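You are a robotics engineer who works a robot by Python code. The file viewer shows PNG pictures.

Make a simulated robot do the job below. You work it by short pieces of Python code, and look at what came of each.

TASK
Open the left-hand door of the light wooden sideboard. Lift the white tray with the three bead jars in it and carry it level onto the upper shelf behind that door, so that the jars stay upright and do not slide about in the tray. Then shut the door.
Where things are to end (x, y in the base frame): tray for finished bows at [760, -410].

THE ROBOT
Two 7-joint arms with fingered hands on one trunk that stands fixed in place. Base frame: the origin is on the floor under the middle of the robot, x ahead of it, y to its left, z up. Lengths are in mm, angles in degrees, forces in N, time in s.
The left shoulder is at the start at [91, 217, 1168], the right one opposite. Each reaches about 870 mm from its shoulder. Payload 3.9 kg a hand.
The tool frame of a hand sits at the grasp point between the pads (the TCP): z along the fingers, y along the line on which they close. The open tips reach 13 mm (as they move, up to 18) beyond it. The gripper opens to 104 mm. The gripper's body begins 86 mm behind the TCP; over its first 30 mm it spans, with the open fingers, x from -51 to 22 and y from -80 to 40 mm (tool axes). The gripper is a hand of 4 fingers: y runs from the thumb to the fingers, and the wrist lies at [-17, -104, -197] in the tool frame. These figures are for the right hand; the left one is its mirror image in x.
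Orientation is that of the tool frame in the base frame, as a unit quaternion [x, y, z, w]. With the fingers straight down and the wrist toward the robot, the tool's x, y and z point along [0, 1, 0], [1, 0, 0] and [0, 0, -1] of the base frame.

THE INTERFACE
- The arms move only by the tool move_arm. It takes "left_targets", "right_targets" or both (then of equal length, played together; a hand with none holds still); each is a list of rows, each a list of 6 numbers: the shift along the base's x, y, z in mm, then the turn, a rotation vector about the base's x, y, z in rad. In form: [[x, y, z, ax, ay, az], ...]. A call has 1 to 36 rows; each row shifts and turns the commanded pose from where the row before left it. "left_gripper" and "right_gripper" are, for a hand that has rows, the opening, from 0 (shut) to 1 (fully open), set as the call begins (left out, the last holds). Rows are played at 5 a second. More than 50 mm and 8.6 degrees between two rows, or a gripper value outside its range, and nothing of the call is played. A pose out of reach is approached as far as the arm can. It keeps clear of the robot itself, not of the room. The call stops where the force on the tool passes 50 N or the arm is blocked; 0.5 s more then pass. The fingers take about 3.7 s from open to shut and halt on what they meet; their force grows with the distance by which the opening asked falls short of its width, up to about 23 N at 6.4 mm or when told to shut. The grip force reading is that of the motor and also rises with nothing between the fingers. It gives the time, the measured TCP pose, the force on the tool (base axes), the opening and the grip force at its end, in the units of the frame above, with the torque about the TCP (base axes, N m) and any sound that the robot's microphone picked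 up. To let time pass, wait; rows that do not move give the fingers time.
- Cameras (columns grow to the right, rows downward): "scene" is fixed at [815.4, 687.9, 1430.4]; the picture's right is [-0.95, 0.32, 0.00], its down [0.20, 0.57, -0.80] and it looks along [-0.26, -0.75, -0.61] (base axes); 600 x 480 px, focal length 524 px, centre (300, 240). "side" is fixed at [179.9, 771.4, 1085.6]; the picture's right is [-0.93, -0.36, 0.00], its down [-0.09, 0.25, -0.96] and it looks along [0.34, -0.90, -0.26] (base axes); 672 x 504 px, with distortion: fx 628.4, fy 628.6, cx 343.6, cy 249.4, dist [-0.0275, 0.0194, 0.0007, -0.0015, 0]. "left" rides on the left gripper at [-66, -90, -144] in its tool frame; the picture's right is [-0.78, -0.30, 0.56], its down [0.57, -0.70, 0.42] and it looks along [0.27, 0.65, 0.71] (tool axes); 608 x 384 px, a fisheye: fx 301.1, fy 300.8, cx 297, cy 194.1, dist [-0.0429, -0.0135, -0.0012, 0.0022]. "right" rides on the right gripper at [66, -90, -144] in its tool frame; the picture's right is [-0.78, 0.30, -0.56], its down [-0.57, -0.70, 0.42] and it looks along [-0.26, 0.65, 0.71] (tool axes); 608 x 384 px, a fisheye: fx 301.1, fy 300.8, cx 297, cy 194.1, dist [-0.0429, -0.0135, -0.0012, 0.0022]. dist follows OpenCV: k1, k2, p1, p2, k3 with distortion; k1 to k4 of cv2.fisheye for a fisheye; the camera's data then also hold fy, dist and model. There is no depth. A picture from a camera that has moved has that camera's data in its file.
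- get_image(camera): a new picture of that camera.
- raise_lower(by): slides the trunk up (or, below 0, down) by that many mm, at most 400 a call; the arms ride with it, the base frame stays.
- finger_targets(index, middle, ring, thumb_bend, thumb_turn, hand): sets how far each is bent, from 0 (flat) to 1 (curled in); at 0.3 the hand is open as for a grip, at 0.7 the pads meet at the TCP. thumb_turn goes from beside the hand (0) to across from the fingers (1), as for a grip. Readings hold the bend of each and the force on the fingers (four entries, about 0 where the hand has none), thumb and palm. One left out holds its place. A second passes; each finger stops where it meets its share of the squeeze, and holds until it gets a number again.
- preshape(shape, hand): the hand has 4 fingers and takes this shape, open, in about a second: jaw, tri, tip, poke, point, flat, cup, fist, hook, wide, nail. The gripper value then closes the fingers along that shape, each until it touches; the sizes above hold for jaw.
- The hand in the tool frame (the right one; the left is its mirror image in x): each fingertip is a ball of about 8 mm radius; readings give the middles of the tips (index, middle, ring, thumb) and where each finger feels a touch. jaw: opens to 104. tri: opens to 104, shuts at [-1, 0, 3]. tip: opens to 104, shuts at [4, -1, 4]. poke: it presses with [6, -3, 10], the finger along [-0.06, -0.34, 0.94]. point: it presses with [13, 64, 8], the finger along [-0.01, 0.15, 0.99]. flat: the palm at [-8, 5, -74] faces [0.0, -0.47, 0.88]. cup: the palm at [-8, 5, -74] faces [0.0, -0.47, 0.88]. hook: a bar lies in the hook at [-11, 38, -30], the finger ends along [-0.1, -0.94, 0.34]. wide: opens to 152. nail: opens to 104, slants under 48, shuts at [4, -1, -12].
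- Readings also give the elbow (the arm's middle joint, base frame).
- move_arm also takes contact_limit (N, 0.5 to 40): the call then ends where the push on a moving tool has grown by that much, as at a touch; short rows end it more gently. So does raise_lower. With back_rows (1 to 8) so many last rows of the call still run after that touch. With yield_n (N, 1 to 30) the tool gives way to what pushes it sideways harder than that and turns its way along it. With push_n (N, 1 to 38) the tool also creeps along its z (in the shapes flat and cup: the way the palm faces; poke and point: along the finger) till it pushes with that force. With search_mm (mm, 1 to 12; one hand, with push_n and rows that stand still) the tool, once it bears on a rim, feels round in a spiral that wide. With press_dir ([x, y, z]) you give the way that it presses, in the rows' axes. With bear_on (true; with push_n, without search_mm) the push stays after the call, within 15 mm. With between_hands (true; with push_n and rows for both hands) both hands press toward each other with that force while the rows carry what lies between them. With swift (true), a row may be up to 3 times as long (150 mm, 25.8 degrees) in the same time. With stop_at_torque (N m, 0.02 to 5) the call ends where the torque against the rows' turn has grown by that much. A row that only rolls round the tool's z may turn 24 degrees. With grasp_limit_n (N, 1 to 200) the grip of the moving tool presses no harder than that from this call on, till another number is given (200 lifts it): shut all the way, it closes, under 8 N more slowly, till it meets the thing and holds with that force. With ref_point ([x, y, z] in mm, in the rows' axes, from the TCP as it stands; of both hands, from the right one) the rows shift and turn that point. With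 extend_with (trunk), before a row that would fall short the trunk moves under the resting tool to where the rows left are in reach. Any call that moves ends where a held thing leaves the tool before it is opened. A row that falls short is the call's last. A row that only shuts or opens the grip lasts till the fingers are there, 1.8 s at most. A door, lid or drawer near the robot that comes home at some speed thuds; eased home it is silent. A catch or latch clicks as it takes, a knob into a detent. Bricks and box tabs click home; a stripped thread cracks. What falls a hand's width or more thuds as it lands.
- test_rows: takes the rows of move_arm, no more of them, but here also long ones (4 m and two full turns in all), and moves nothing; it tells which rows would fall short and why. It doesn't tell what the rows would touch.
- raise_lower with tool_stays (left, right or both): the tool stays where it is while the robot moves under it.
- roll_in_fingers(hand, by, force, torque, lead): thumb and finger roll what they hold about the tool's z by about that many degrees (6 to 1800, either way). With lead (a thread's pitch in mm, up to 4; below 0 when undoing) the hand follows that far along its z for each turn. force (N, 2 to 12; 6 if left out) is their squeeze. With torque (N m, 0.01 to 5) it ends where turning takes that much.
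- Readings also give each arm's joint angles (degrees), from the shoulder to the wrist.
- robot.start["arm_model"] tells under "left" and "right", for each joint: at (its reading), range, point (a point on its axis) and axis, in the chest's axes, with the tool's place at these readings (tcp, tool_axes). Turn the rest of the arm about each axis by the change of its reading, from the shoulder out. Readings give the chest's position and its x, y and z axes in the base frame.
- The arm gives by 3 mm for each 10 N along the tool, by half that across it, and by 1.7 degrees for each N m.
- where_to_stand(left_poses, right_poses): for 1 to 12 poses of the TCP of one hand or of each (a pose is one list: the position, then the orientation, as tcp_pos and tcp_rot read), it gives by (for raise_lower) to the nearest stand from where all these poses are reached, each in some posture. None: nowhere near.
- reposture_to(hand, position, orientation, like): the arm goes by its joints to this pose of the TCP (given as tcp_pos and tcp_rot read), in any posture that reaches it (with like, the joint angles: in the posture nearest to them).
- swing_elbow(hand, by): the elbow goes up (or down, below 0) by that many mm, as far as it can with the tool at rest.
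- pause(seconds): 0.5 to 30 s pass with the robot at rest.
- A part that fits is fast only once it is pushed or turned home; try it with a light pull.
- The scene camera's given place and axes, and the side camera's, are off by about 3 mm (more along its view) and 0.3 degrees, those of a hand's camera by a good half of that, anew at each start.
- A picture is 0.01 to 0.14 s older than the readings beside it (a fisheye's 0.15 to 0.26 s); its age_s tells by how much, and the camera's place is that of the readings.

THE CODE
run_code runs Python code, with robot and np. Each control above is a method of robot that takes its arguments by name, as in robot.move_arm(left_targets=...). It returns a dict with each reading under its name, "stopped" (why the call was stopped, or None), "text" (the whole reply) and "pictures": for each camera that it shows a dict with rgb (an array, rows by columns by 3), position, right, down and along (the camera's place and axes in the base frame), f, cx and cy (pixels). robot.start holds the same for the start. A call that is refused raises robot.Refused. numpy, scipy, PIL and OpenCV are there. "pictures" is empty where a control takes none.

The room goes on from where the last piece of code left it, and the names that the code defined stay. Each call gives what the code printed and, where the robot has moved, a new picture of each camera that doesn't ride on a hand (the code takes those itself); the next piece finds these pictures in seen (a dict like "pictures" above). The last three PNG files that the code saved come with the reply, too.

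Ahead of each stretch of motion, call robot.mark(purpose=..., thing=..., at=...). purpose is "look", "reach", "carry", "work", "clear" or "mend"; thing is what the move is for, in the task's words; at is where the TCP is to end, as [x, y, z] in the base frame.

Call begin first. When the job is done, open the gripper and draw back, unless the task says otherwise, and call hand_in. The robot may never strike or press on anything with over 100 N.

Request:
begin()

```text
The code runs in /workdir/runs/start0.
time: 0.0
left_tcp_pos: [579.2, -4.1, 1096.6]
left_tcp_rot: [0.707, 0.707, 0.0, 0.0]
left_contact_force: [-0.1, 0.1, 0.4]
left_ft_torque: [-0.01, 0.04, -0.02]
left_grip_width: 103.9
left_gripper_force: 0.0
left_shape: jaw
left_bend: [0.3, 0.3, 0.3, 0.3, 0.98]
left_finger forces: [0.0, 0.1, 0.1, 0.0, 0.0, 0.0]
left_fingertips: [[-11.4, 58.9, 3.2], [10.8, 58.7, 3.6], [34.9, 60.4, 0.3], [0.3, -59.3, 0.9]]
left_joint angles: [92.3, 47.4, -60.2, 90.4, -112.1, 88.1, -119.2]
left_elbow: [353.7, 328.3, 1227.3]
right_tcp_pos: [461.9, -415.6, 1006.8]
right_tcp_rot: [0.707, 0.708, -0.001, 0.0]
right_contact_force: [-0.2, 0.3, 0.6]
right_ft_torque: [0.01, 0.02, 0.01]
right_grip_width: 103.8
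right_gripper_force: 0.1
right_shape: jaw
right_bend: [0.3, 0.3, 0.3, 0.3, 0.98]
right_finger forces: [0.1, 0.1, 0.0, 0.0, 0.1, 0.0]
right_fingertips: [[12.5, 58.4, 3.7], [-11.1, 59.7, 3.8], [-35.0, 59.2, 0.2], [0.4, -60.2, 0.8]]
right_joint angles: [-12.6, 65.5, 28.6, 132.1, 65.1, -83.3, 24.7]
right_elbow: [51.2, -493.4, 1039.7]
trunk travel left (down, up): [-600.0, 340.0]
chest position: [0.5, -0.4, 1148.4]
chest axes: [[1.0, 0.0004, -0.0002], [-0.0004, 1.0, 0.0001], [0.0002, -0.0001, 1.0]]
at 0 s; pictures: scene, side
```

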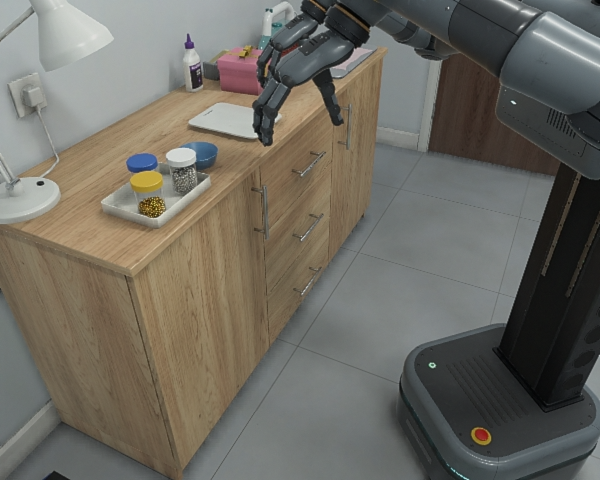

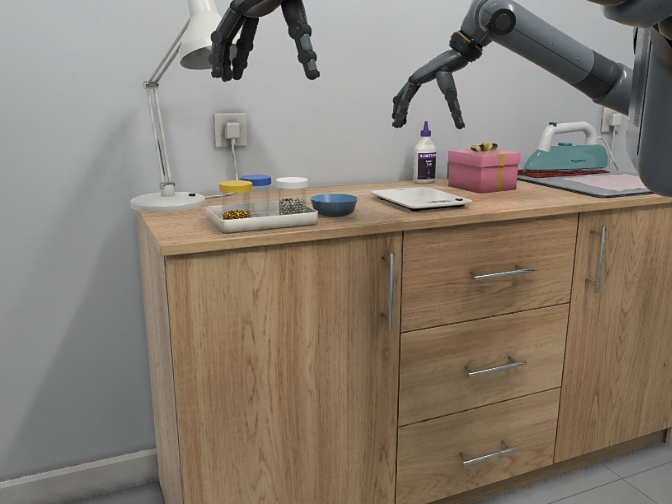

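```python
import numpy as np, cv2
from PIL import Image
print(robot.start.keys())
print(robot.start['arm_model'])
pics={}
for c in ['scene','side','left','right']:
    r=robot.get_image(camera=c)
    p=r['pictures'][c]; pics[c]=p
    print(c,{k:v for k,v in p.items() if k!='rgb'})
def save(p,name,box=None,s=2):
    im=Image.fromarray(p['rgb'] if isinstance(p,dict) else p)
    if box: im=im.crop(box)
    im=im.resize((int(im.width*s),int(im.height*s)),Image.LANCZOS); im.save(name)
save(pics['left'],'l.png');save(pics['right'],'r.png');save(pics['side'],'s.png')
```

```text
dict_keys(['stopped', 'text', 'time', 'left_tcp_pos', 'left_tcp_rot', 'left_contact_force', 'left_ft_torque', 'left_grip_width', 'left_gripper_force', 'left_shape', 'left_bend', 'left_finger forces', 'left_fingertips', 'left_joint angles', 'left_elbow', 'right_tcp_pos', 'right_tcp_rot', 'right_contact_force', 'right_ft_torque', 'right_grip_width', 'right_gripper_force', 'right_shape', 'right_bend', 'right_finger forces', 'right_fingertips', 'right_joint angles', 'right_elbow', 'trunk travel left (down, up)', 'chest position', 'chest axes', 'pictures', 'arm_model'])
{'left': {'at': [92.26, 47.38, -60.24, 90.43, -112.06, 88.09, -119.23], 'range': [[-66.0, 170.0], [-23.0, 147.0], [-147.0, 147.0], [2.0, 144.0], [-164.0, 164.0], [-115.0, 115.0], [-172.0, 172.0]], 'point': [[69.8, 153.7, 0.1], [90.3, 216.9, 20.5], [165.3, 257.7, 36.2], [352.5, 327.0, 80.9], [423.0, 245.7, 115.5], [475.2, 13.6, 145.1], [508.3, 13.6, 101.2]], 'axis': [[0.0, -0.9554, -0.2954], [-0.0395, -0.2952, 0.9546], [-0.8636, -0.4704, -0.1812], [0.2837, -0.1565, -0.946], [-0.4101, 0.872, -0.2673], [0.6967, 0.4886, 0.5252], [-0.6019, -0.0002, 0.7986]], 'slides': [False, False, False, False, False, False, False], 'tcp': [579.7, -3.2, -51.5],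 'tool_axes': [[-0.0004, 1.0, -0.0001], [1.0, 0.0004, 0.0001], [0.0001, -0.0001, -1.0]]}, 'right': {'at': [-12.61, 65.45, 28.63, 132.09, 65.1, -83.28, 24.67], 'range': [[-66.0, 170.0], [-23.0, 147.0], [-147.0, 147.0], [2.0, 144.0], [-164.0, 164.0], [-115.0, 115.0], [-172.0, 172.0]], 'point': [[69.8, -153.4, 0.1], [65.3, -222.8, 0.6], [52.7, -301.3, -34.1], [51.2, -492.1, -107.8], [152.9, -472.0, -62.7], [356.7, -431.8, 57.0], [389.9, -431.8, 13.1]], 'axis': [[0.0, -0.9553, 0.2956], [-0.9759, 0.0645, 0.2084], [-0.1452, -0.9049, -0.4], [-0.3247, -0.3383, 0.8832], [0.791, 0.4149, 0.4497], [0.3337, -0.9085, 0.2514], [0.6019, 0.0001, -0.7985]], 'slides': [False, False, False, False, False, False, False], 'tcp': [461.2, -415.0, -139.5], 'tool_axes': [[-0.0004, 1.0, -0.0002], [1.0, 0.0004, 0.0001], [0.0001, -0.0002, -1.0]]}}
scene {'position': array([ 815.4,  687.9, 1430.4]), 'right': array([-0.9461,  0.3239,  0.    ]), 'down': array([ 0.1961,  0.5728, -0.7959]), 'along': array([-0.2578, -0.7529, -0.6055]), 'f': 524.0, 'cx': 300.0, 'cy': 240.0, 'age_s': 0.124}
side {'position': array([ 179.9,  771.4, 1085.6]), 'right': array([-0.9346, -0.3557,  0.    ]), 'down': array([-0.0933,  0.2451, -0.965 ]), 'along': array([ 0.3432, -0.9019, -0.2623]), 'f': 628.4, 'cx': 343.6, 'cy': 249.4, 'fy': 628.6, 'dist': array([-0.0275,  0.0194,  0.0007, -0.0015,  0.    ]), 'model': 'radial', 'age_s': 0.119}
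left {'position': array([ 489.6,  -68.9, 1240. ]), 'right': array([-0.2944, -0.7755, -0.5585]), 'down': array([-0.702 ,  0.572 , -0.4241]), 'along': array([ 0.6484,  0.2672, -0.7128]), 'f': 301.1, 'cx': 297.0, 'cy': 194.1, 'fy': 300.8, 'dist': array([-0.0429, -0.0135, -0.0012,  0.0022]), 'model': 'fisheye', 'age_s': 0.224}
right {'position': array([ 371.5, -348.2, 1151.1]), 'right': array([ 0.2984, -0.7754,  0.5565]), 'down': array([-0.7014, -0.5736, -0.4231]), 'along': array([ 0.6473, -0.2641, -0.715 ]), 'f': 301.1, 'cx': 297.0, 'cy': 194.1, 'fy': 300.8, 'dist': array([-0.0429, -0.0135, -0.0012,  0.0022]), 'model': 'fisheye', 'age_s': 0.217}
at 0 s; pictures: l.png, r.png, s.png
```

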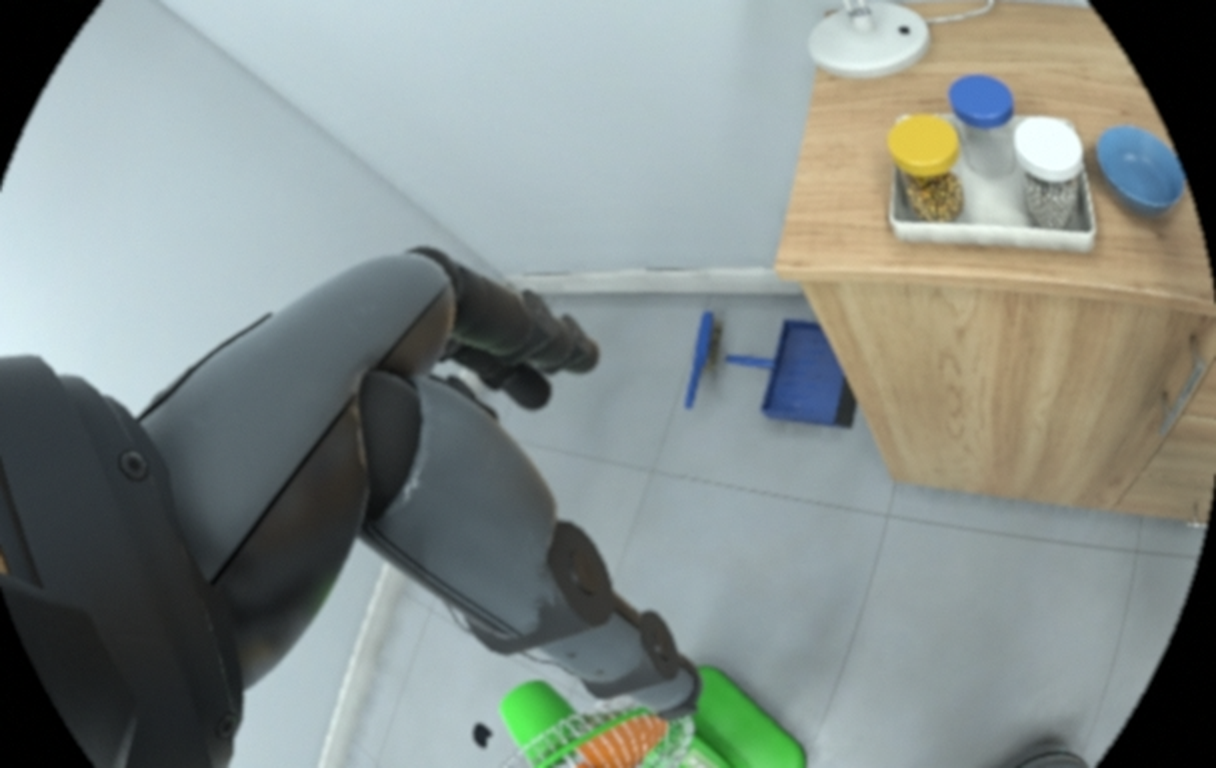

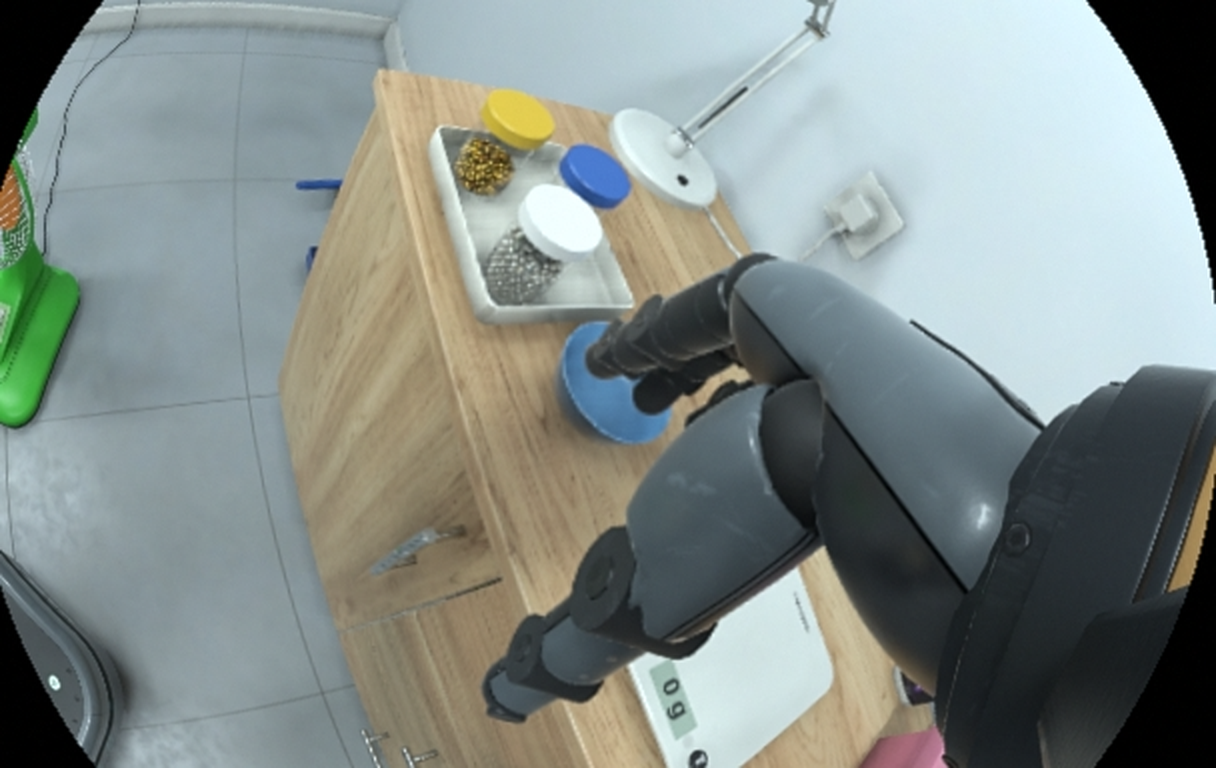

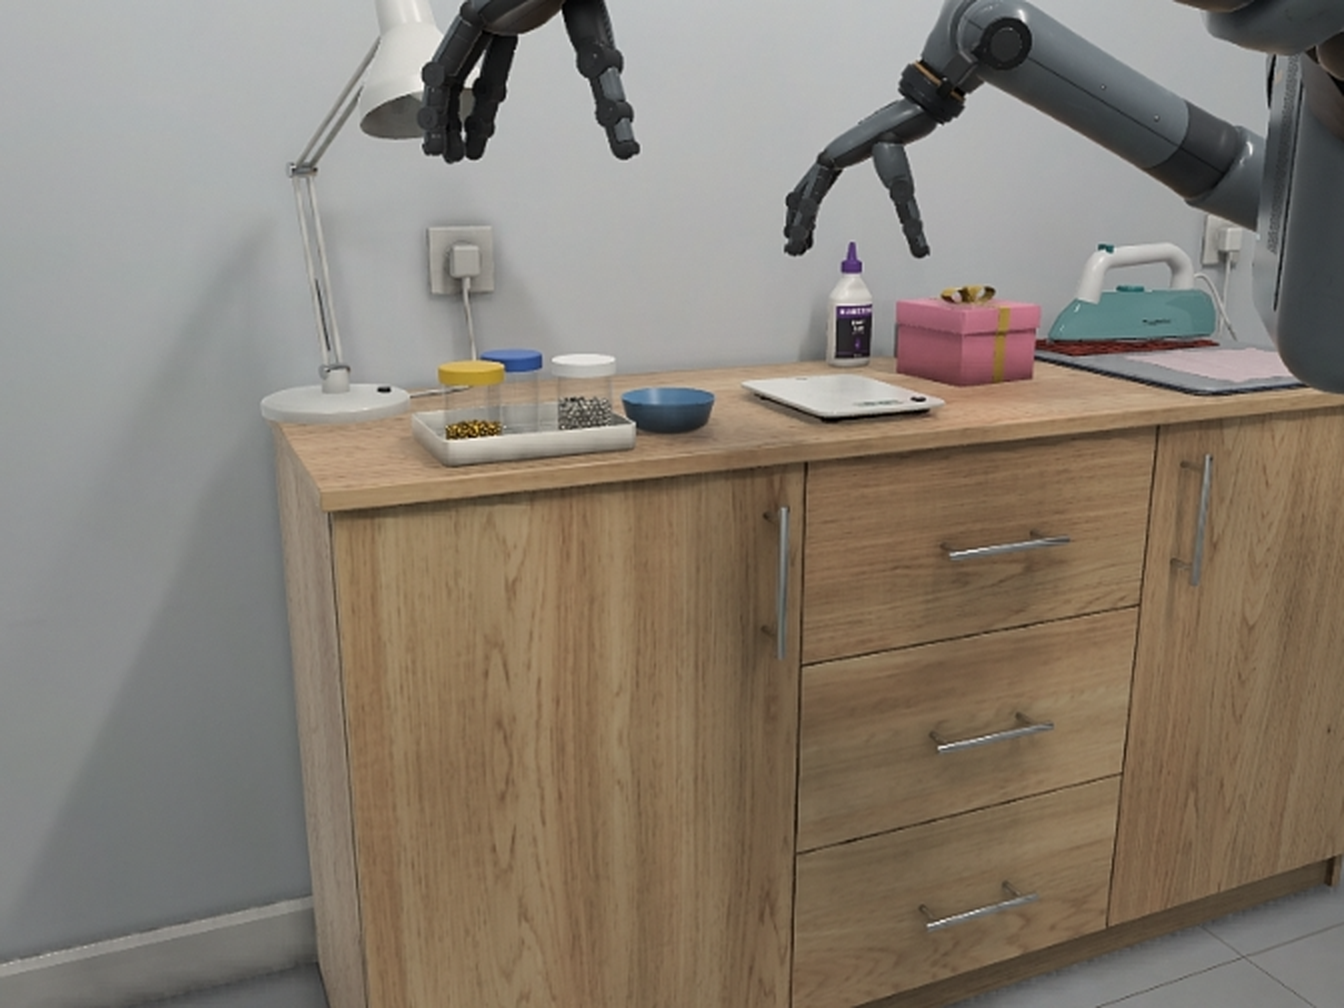

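```python
from scipy.spatial.transform import Rotation as Rot
from scipy.optimize import least_squares
from PIL import ImageDraw
def Kmat(p): return np.array([[p['f'],0,p['cx']],[0,p.get('fy',p['f']),p['cy']],[0,0,1.]])
def Rc(p): return np.array([p['right'],p['down'],p['along']],float)
def ray(p,uv):
    uv=np.array(uv,float).reshape(1,1,2);K=Kmat(p)
    m=p.get('model')
    if m=='fisheye': n=cv2.fisheye.undistortPoints(uv,K,np.array(p['dist'],float)).ravel()
    elif m: n=cv2.undistortPoints(uv,K,np.array(p['dist'],float)).ravel()
    else: n=np.array([(uv[0,0,0]-K[0,2])/K[0,0],(uv[0,0,1]-K[1,2])/K[1,1]])
    d=Rc(p).T@np.array([n[0],n[1],1.]);return np.array(p['position'],float),d/np.linalg.norm(d)
def proj(p,X):
    X=np.atleast_2d(np.array(X,float));c=(X-p['position'])@Rc(p).T;K=Kmat(p);m=p.get('model')
    if m=='fisheye':
        r=np.hypot(c[:,0],c[:,1]);th=np.arctan2(r,c[:,2]);k=p['dist']
        td=th*(1+k[0]*th**2+k[1]*th**4+k[2]*th**6+k[3]*th**8);s=td/np.maximum(r,1e-9)
        return np.c_[K[0,0]*c[:,0]*s+K[0,2],K[1,1]*c[:,1]*s+K[1,2]]
    d=np.array(p['dist'],float) if m else np.zeros(5)
    return cv2.projectPoints(c,np.zeros(3),np.zeros(3),K,d)[0].reshape(-1,2)
def tri(obs):
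    A=np.zeros((3,3));b=np.zeros(3)
    for p,uv in obs:
        o,d=ray(p,uv);M=np.eye(3)-np.outer(d,d);A+=M;b+=M@o
    X=np.linalg.solve(A,b)
    return X.round(1),[ (proj(p,X)[0]-uv).round(1).tolist() for p,uv in obs]
def onz(p,uv,z):
    o,d=ray(p,uv);return (o+d*(z-o[2])/d[2]).round(1)
def avg(cam,n=6):
    ps=[robot.get_image(camera=cam)['pictures'][cam] for i in range(n)]
    p=dict(ps[-1]);p['rgb']=np.mean([q['rgb'].astype(float) for q in ps],0).round().astype(np.uint8);return p
def zoom(p,name,box,s=5,pts=None,lines=None,step=10):
    im=Image.fromarray(p['rgb']).crop(box);im=im.resize((int(im.width*s),int(im.height*s)),Image.BICUBIC)
    d=ImageDraw.Draw(im)
    f=lambda u,v:((u-box[0]+.5)*s,(v-box[1]+.5)*s)
    for u in range(-(-box[0]//step)*step,box[2],step):
        x,_=f(u,0);d.line([x,0,x,6],fill='red');d.text((x+2,6),str(u),fill='red')
    for v in range(-(-box[1]//step)*step,box[3],step):
        _,y=f(0,v);d.line([0,y,6,y],fill='red');d.text((8,y-5),str(v),fill='red')
    if pts is not None:
        for u,v in proj(p,pts):
            x,y=f(u,v);d.ellipse([x-2,y-2,x+2,y+2],outline='magenta')
    for L in (lines or []):
        L=np.array(L,float);P=np.vstack([np.linspace(L[i],L[i+1],12) for i in range(len(L)-1)])
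        d.line([f(u,v) for u,v in proj(p,P)],fill='cyan')
    im.save(name)
P0={c:avg(c) for c in ['scene','side','left','right']}
print(robot.get_image(camera='scene').get('time'))
zoom(P0['scene'],'a.png',(80,120,300,300),6)
zoom(P0['side'],'b.png',(140,160,420,345),5)
zoom(P0['left'],'c.png',(380,10,608,240),5)
```

```text
None
at 0 s; pictures: a.png, b.png, c.png
```

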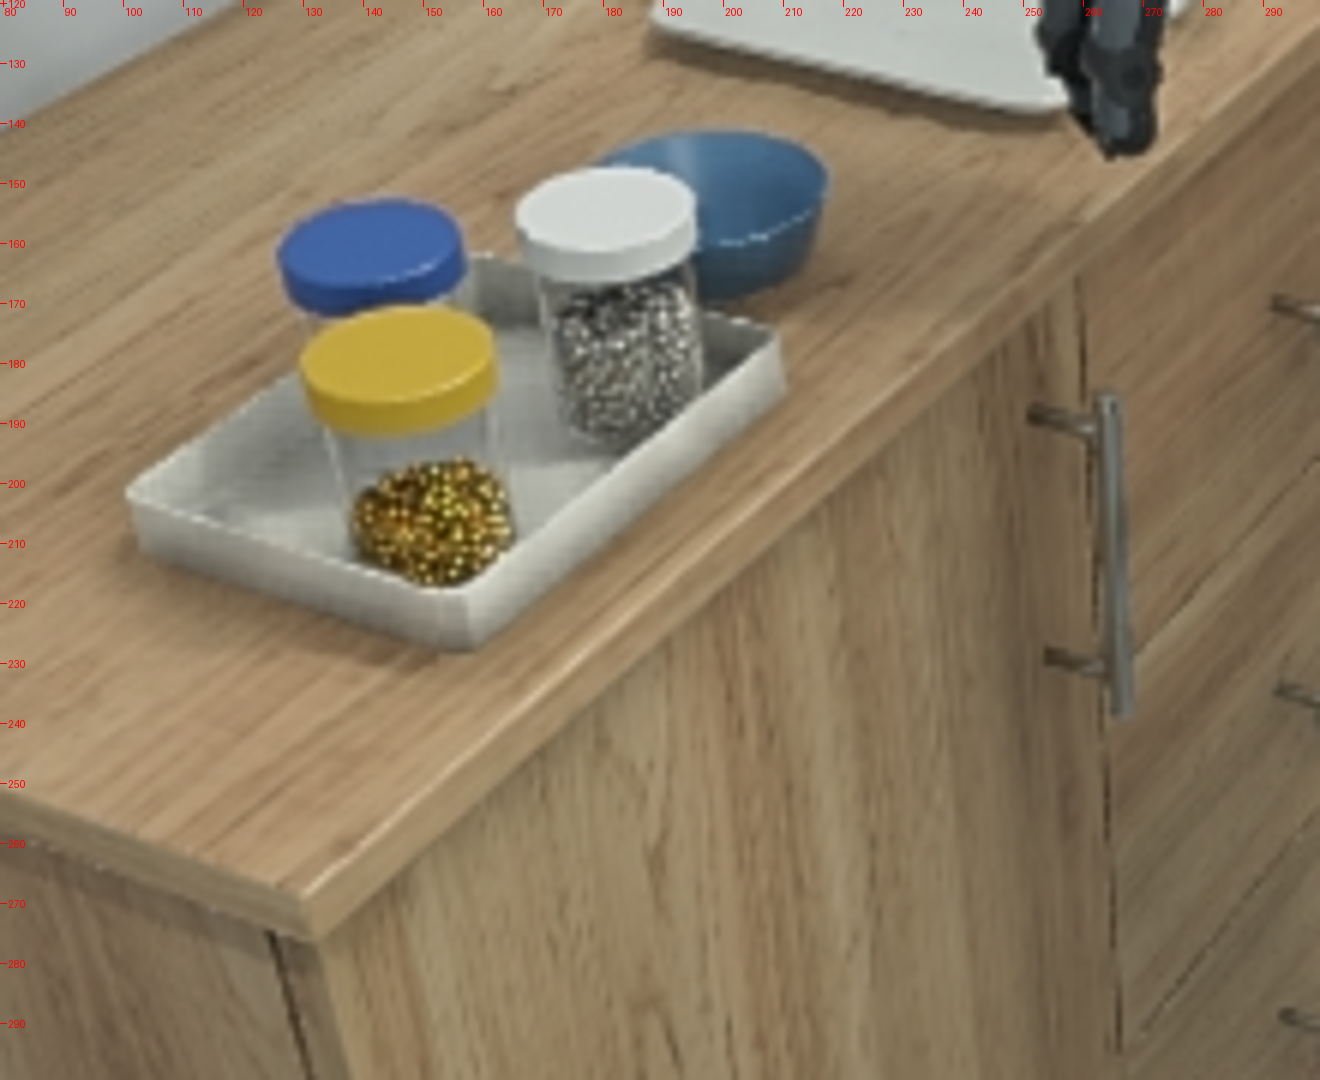

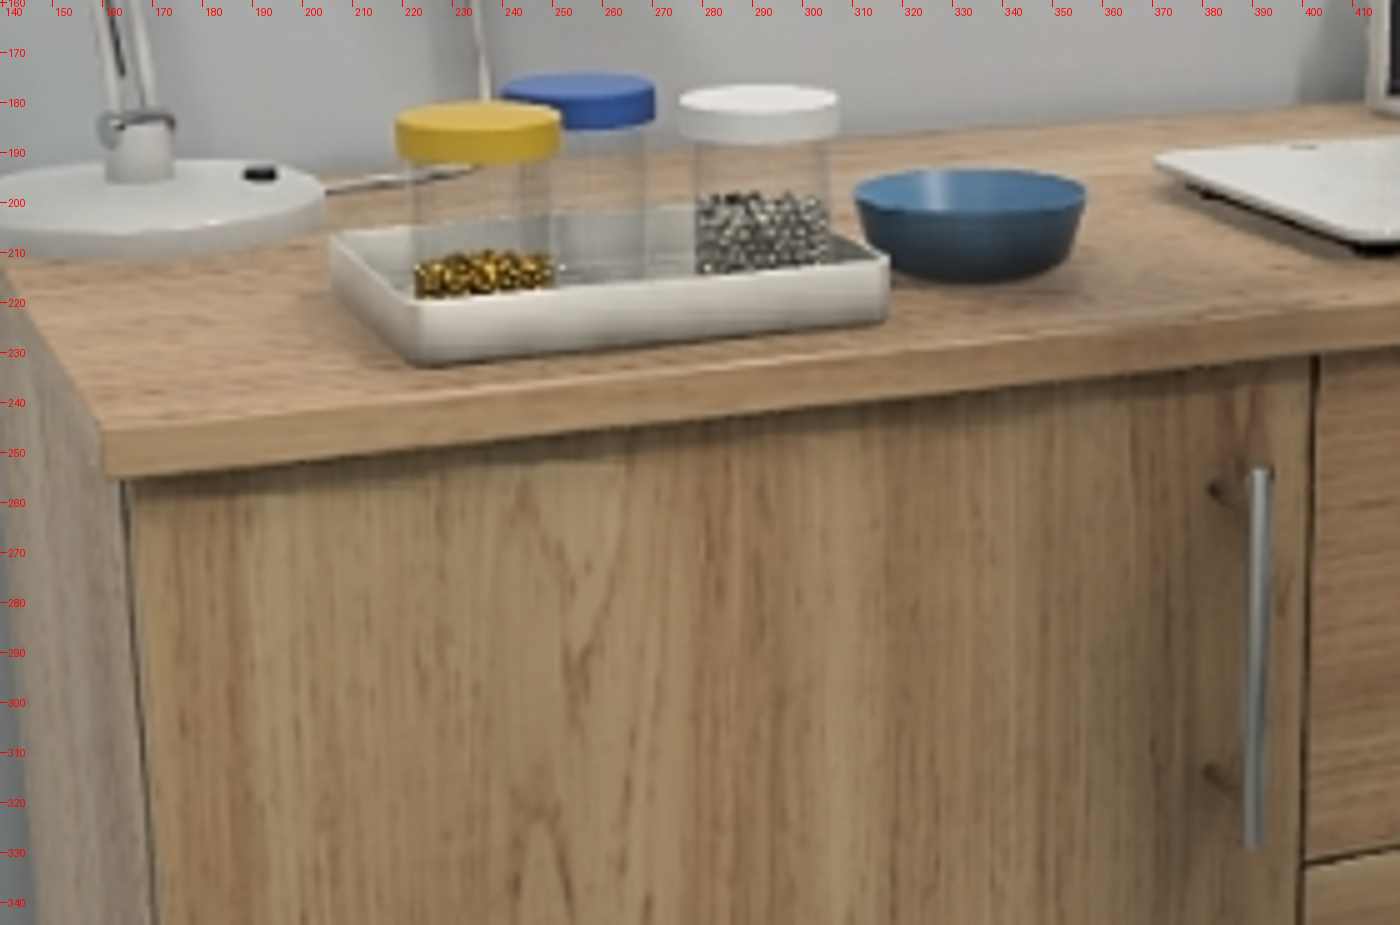

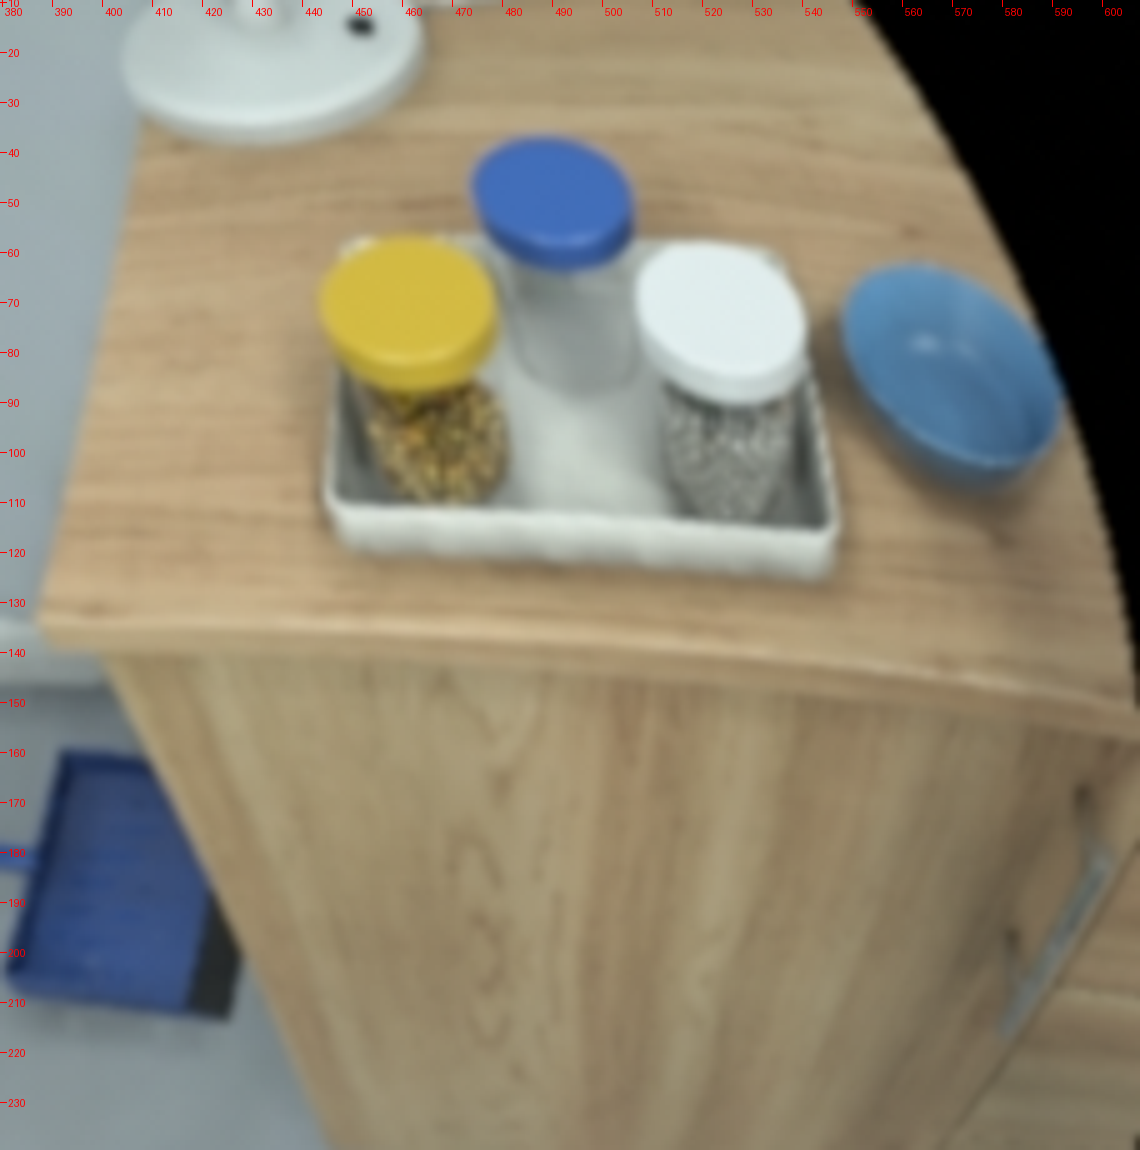

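```python
zoom(P0['right'],'a.png',(170,20,350,180),7)
zoom(P0['right'],'b.png',(120,170,290,340),6)
zoom(P0['scene'],'c.png',(100,240,400,480),4)
```

```text
at 0 s; pictures: a.png, b.png, c.png
```

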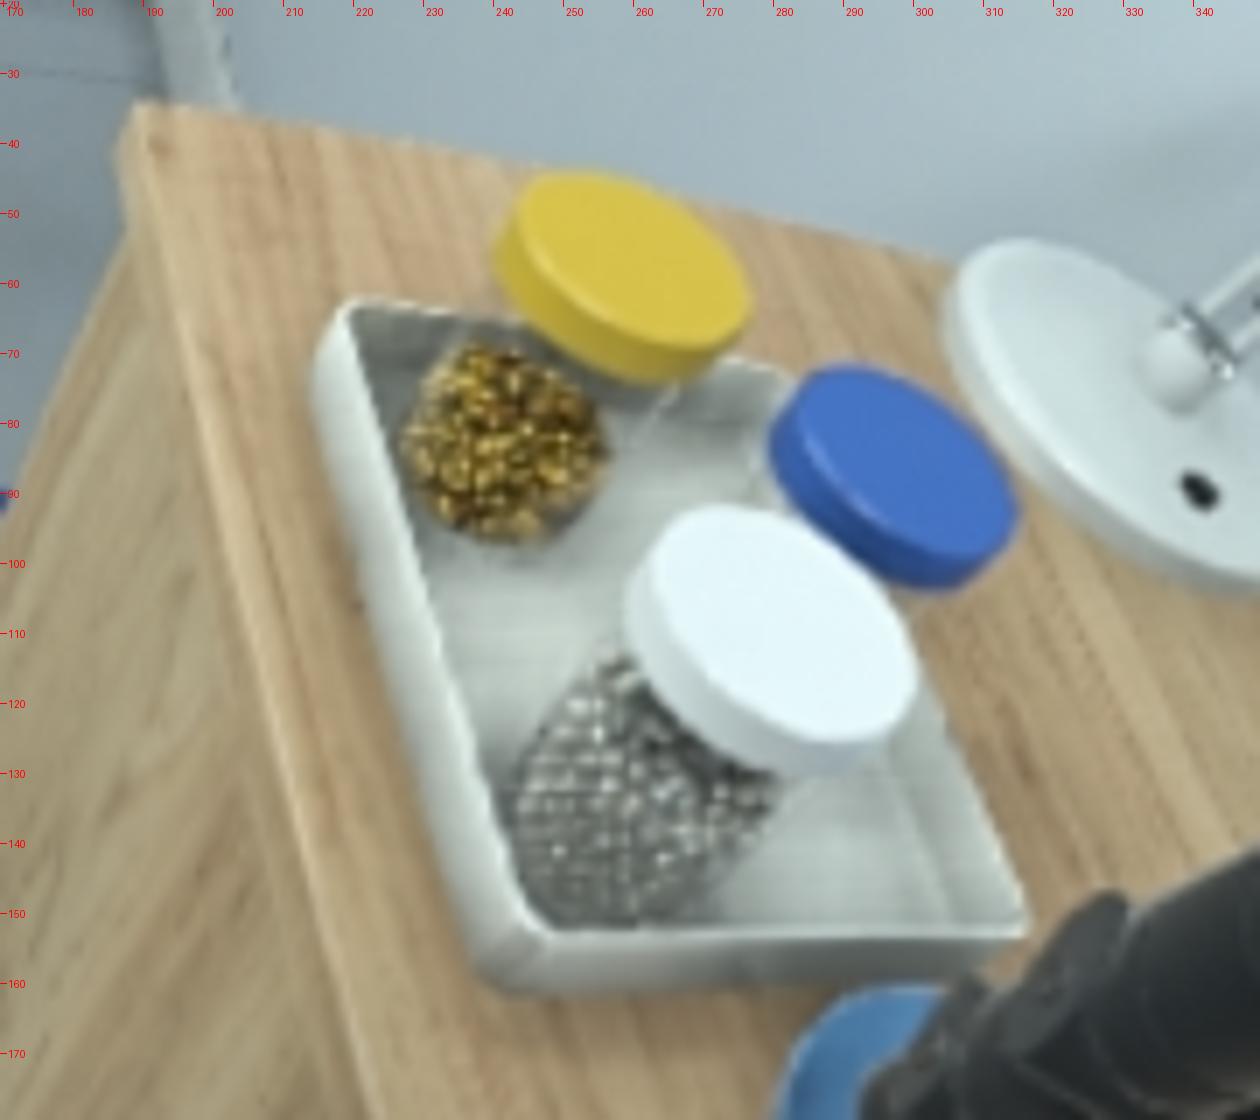

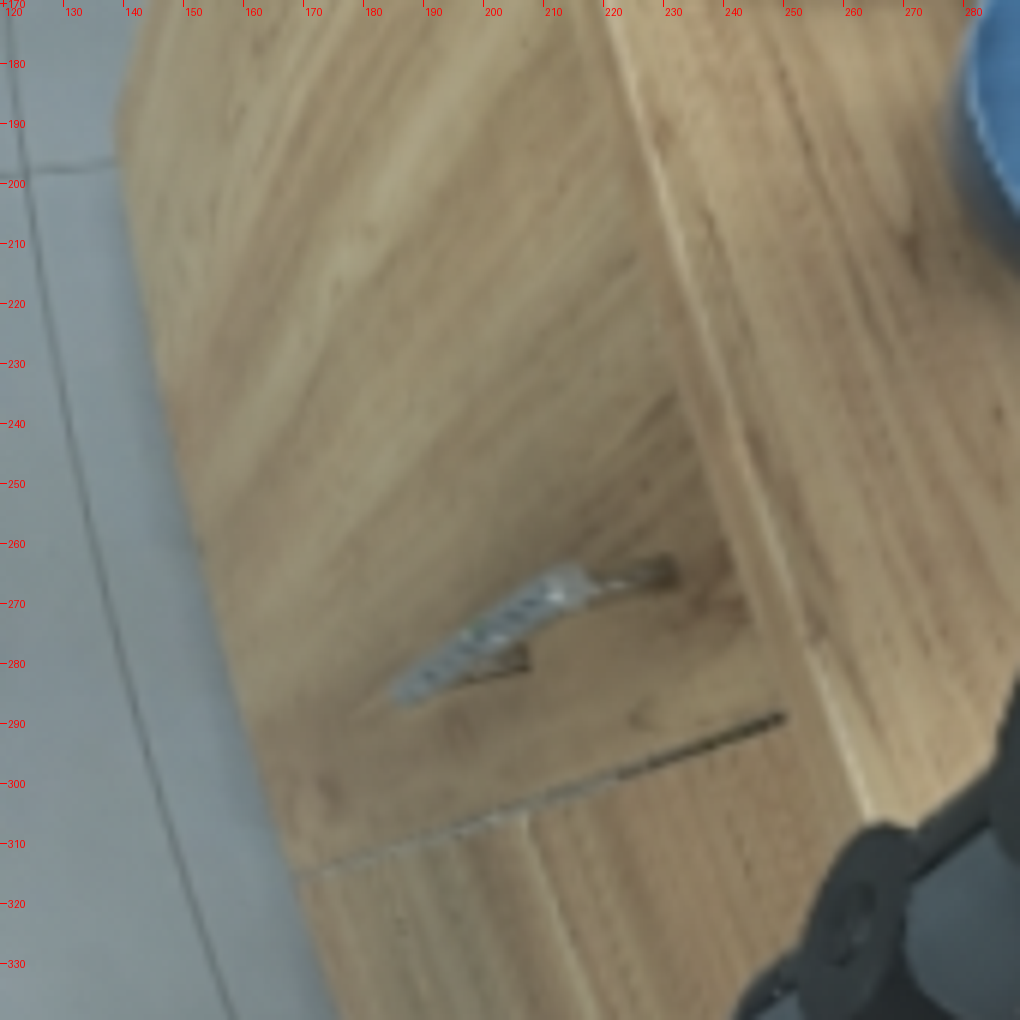

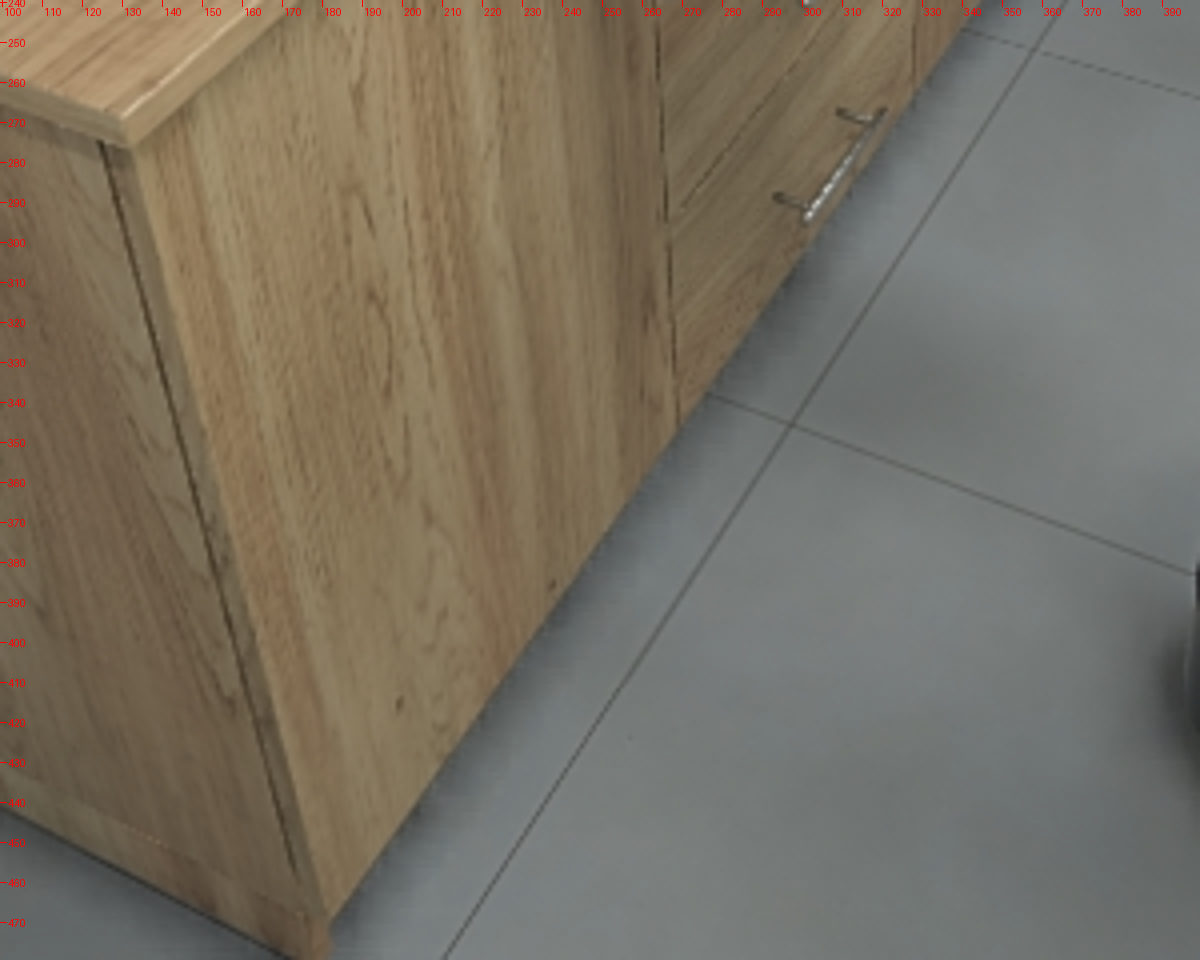

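```python
O={
'corner':dict(scene=(130.3,269),side=(160.3,245.7),left=(387.1,133.9),right=(188.9,34.1)),
'cornerb':dict(scene=(132,276.5),side=(160.9,255.1)),
'yel':dict(scene=(145.8,178.5),side=(235.1,182.9),left=(460.9,69.1),right=(259.9,56.6)),
'blu':dict(scene=(141.3,160),side=(255.3,176.7),left=(489.9,47.9),right=(299.2,85.5)),
'whi':dict(scene=(180.5,154.2),side=(291.3,179.1),left=(523.5,71.1),right=(281.2,108.4)),
'htop':dict(scene=(264,185.7),side=(391.9,253.1),left=(599.9,181.5),right=(214,267.2)),
'hbot':dict(scene=(266.5,238.5),side=(390.1,329.3),left=(581.1,215.5),right=(186.5,285.2)),
'p1':dict(scene=(251.7,188.3),side=(382.5,257.5),left=(596.1,168.1),right=(231.5,264.8)),
'p2':dict(scene=(254.3,228.8),side=(381.5,314.3),left=(581.9,197.1),right=(207,279)),
'lampsw':dict(side=(191.5,194.2),left=(451.5,14.5),right=(340.9,89.8),scene=(40,183)),
}
for k,o in O.items(): print(k,*tri([(P0[c],np.array(uv)) for c,uv in o.items()]))
cams=['scene','side','left','right']
def adj(p,v):
    q=dict(p);R=Rc(p);u,_,vt=np.linalg.svd(R);R=u@vt
    q['position']=p['position']+R.T@v[:3];R2=Rot.from_rotvec(np.radians(v[3:])).as_matrix()@R
    q['right'],q['down'],q['along']=R2;return q
keys=list(O)
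def res(x):
    C={c:adj(P0[c],x[6*i:6*i+6]) for i,c in enumerate(cams)};r=[]
    for i,c in enumerate(cams):
        s=1 if i<2 else .6
        r+=list(x[6*i:6*i+6]/(s*np.array([2,2,4,.2,.2,.2])))
    for j,k in enumerate(keys):
        for c,uv in O[k].items(): r+=list((proj(C[c],x[24+3*j:27+3*j])[0]-uv)/.5)
    return np.array(r)
x0=np.r_[np.zeros(24),np.concatenate([tri([(P0[c],np.array(uv)) for c,uv in O[k].items()])[0] for k in keys])]
s=least_squares(res,x0);print(s.cost);print(s.x[:24].reshape(4,6).round(2))
CAL={c:s.x[6*i:6*i+6] for i,c in enumerate(cams)}
PT={k:s.x[24+3*j:27+3*j] for j,k in enumerate(keys)}
for k in keys: print(k,PT[k].round(1))
C0={c:adj(P0[c],CAL[c]) for c in cams}
zt=PT['corner'][2]
print('edge',onz(C0['scene'],(261,156.5),zt),onz(C0['scene'],(387,49),zt),onz(C0['side'],(419,220.3),zt),onz(C0['right'],(264,305),zt),onz(C0['left'],(590,149),zt))
```

```text
corner [ 873.5 -122.6  797.1] [[-0.3, -1.6], [-1.8, 0.7], [1.4, 1.8], [0.5, -0.6]]
cornerb [ 872.5 -122.4  778.5] [[0.5, -1.6], [-1.2, 1.4]]
yel [ 812.7 -289.3  887.3] [[-0.2, -1.5], [-1.2, 1.1], [1.5, 1.8], [0.7, -1.0]]
blu [ 813.8 -372.7  887.3] [[-0.2, -1.6], [-1.2, 1.2], [1.4, 1.3], [0.3, -0.8]]
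whi [ 730.2 -370.7  887.4] [[-0.2, -1.3], [-1.1, 1.1], [1.3, 1.7], [0.6, -1.0]]
htop [ 532.  -425.8  736.7] [[-0.4, -1.3], [-1.2, 1.4], [0.8, 1.2], [-0.2, -0.3]]
hbot [ 531.4 -426.   568.6] [[-0.2, -1.4], [-0.7, 1.2], [-0.1, 1.3], [0.6, -0.2]]
p1 [ 558.9 -452.7  718.2] [[-0.7, -1.1], [-0.6, 1.0], [0.5, 1.3], [-0.1, -0.3]]
p2 [ 559.  -451.3  589.7] [[-0.5, -1.1], [-0.8, 1.3], [0.6, 0.7], [-0.3, -0.5]]
lampsw [1040.3 -469.7  820.1] [[-1.4, 1.0], [1.4, 1.6], [0.5, -0.8], [-0.3, -2.0]]
10.107075304697199
[[-0.1  -0.55 -0.47 -0.11  0.09 -0.08]
 [-0.7   0.02 -3.29  0.09  0.11  0.02]
 [ 1.26  0.77  0.66  0.1  -0.07 -0.04]
 [ 0.52 -0.98 -1.08 -0.07 -0.07 -0.05]]
corner [ 874.8 -122.5  797. ]
cornerb [ 875.3 -123.1  778.4]
yel [ 814.  -289.2  887.5]
blu [ 815.2 -372.9  887.4]
whi [ 731.4 -370.7  887.5]
htop [ 532.9 -426.   736.9]
hbot [ 532.4 -425.7  568.8]
p1 [ 560.1 -452.9  718.1]
p2 [ 560.  -451.7  589.5]
lampsw [1042.4 -470.1  819.9]
edge [ 526.1 -468.4  797. ] [ -165.6 -1148.5   797. ] [ 492.4 -486.6  797. ] [ 499.6 -497.7  797. ] [ 580.7 -413.8  797. ]
at 0 s; pictures: none, as the robot has not moved
```

```python
ang=np.radians(44.8)
U=np.array([-np.cos(ang),-np.sin(ang),0]);D=np.array([np.sin(ang),-np.cos(ang),0]);Z=np.array([0,0,1.])
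RS=np.c_[U,D,Z];OS=np.array([874.8,-122.5,0])
toS=lambda X:((np.array(X,float)-OS)@RS)
toB=lambda S:(np.array(S,float)@RS.T+OS)
for k in keys: print(k,toS(PT[k]).round(1))
print('target',toS([760,-410,0]))
T=lambda **o:(lambda r:(toS(r[0]).round(1),r[1]))(tri([(C0[c],np.array(uv)) for c,uv in o.items()]))
print('FL',T(scene=(155.3,218),side=(222.8,219.5),left=(445.5,110),right=(219,62.8)))
print('FR',T(scene=(208.7,174.3),side=(316.5,211.5),left=(545.5,115.8),right=(246,152.8)))
print('BL',T(scene=(100.3,201.2),side=(205.8,206.5),left=(449,57.5),right=(280,72.5)))
print('BR',T(left=(534,60),right=(316,153)))
print('gap',T(scene=(258.8,166),side=(402.7,230.7)),T(scene=(269.3,346),right=(169,316)))
print('bowl',T(scene=(197.5,150.5),side=(333.7,197.5),left=(569.5,82.5)))
print('fan base',[toS(onz(C0['left'],uv,20)).round() for uv in [(355,335),(400,375),(265,342)]],[toS(onz(C0['right'],uv,20)).round() for uv in [(38,140),(12,212)]])
print('fan base',[(onz(C0['left'],uv,20)).round() for uv in [(355,335),(400,375),(265,342)]])
print('dustpan',[toS(onz(C0['left'],uv,10)).round() for uv in [(425,213),(382,205),(345,203)]])
print('robot base',[onz(C0['scene'],uv,250) for uv in [(405,365),(415,400),(470,478),(500,325)]])
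zoom(P0['side'],'a.png',(190,0,340,95),9)
zoom(P0['side'],'b.png',(380,0,540,140),8)
zoom(P0['scene'],'c.png',(240,0,400,155),7)
```

```text
corner [-0.00e+00  1.00e-01  7.97e+02]
cornerb [1.000e-01 8.000e-01 7.784e+02]
yel [160.6  75.4 887.5]
blu [218.8 135.6 887.4]
whi [276.7  75.1 887.5]
htop [456.5 -25.6 736.9]
hbot [456.6 -26.1 568.8]
p1 [456.2  12.7 718.1]
p2 [455.3  11.8 589.5]
lampsw [126.  364.8 819.9]
target [284.04105592 123.10957945   0.        ]
FL (array([122.1,  33.4, 827. ]), [[-0.1, -0.1], [-0.6, -0.3], [0.6, 0.5], [0.0, 0.0]])
FR (array([315.5,  35.3, 825.6]), [[0.1, 0.7], [0.2, -0.3], [0.3, -0.0], [0.4, -0.5]])
BL (array([120.4, 176.6, 826.7]), [[0.5, 0.3], [-0.3, -0.6], [-0.2, 1.2], [1.3, 0.1]])
BR (array([315. , 181.4, 822.9]), [[0.1, 0.4], [0.4, -0.2]])
gap (array([498. ,   9.7, 768.9]), [[0.6, -1.7], [-1.3, 1.8]]) (array([501.4,  13.8,  67.3]), [[-0.3, -0.1], [-0.3, 0.2]])
bowl (array([385.6, 114.3, 835.7]), [[0.1, 0.5], [-0.4, -0.4], [0.5, 0.0]])
fan base [array([-267., -460.,   20.]), array([  -9., -561.,   20.]), array([-712., -678.,   20.])] [array([-300., -461.,   20.]), array([  21., -582.,   20.])]
fan base [array([741., 392.,  20.]), array([486., 282.,  20.]), array([902., 861.,  20.])]
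dustpan [array([-126.,  136.,   10.]), array([-347.,  147.,   10.]), array([-550.,  133.,   10.])]
robot base [array([ 221.9, -134.8,  250. ]), array([252.4, -21.4, 250. ]), array([236.1, 211.1, 250. ]), array([-127.2, -178.4,  250. ])]
at 0 s; pictures: a.png, b.png, c.png
```

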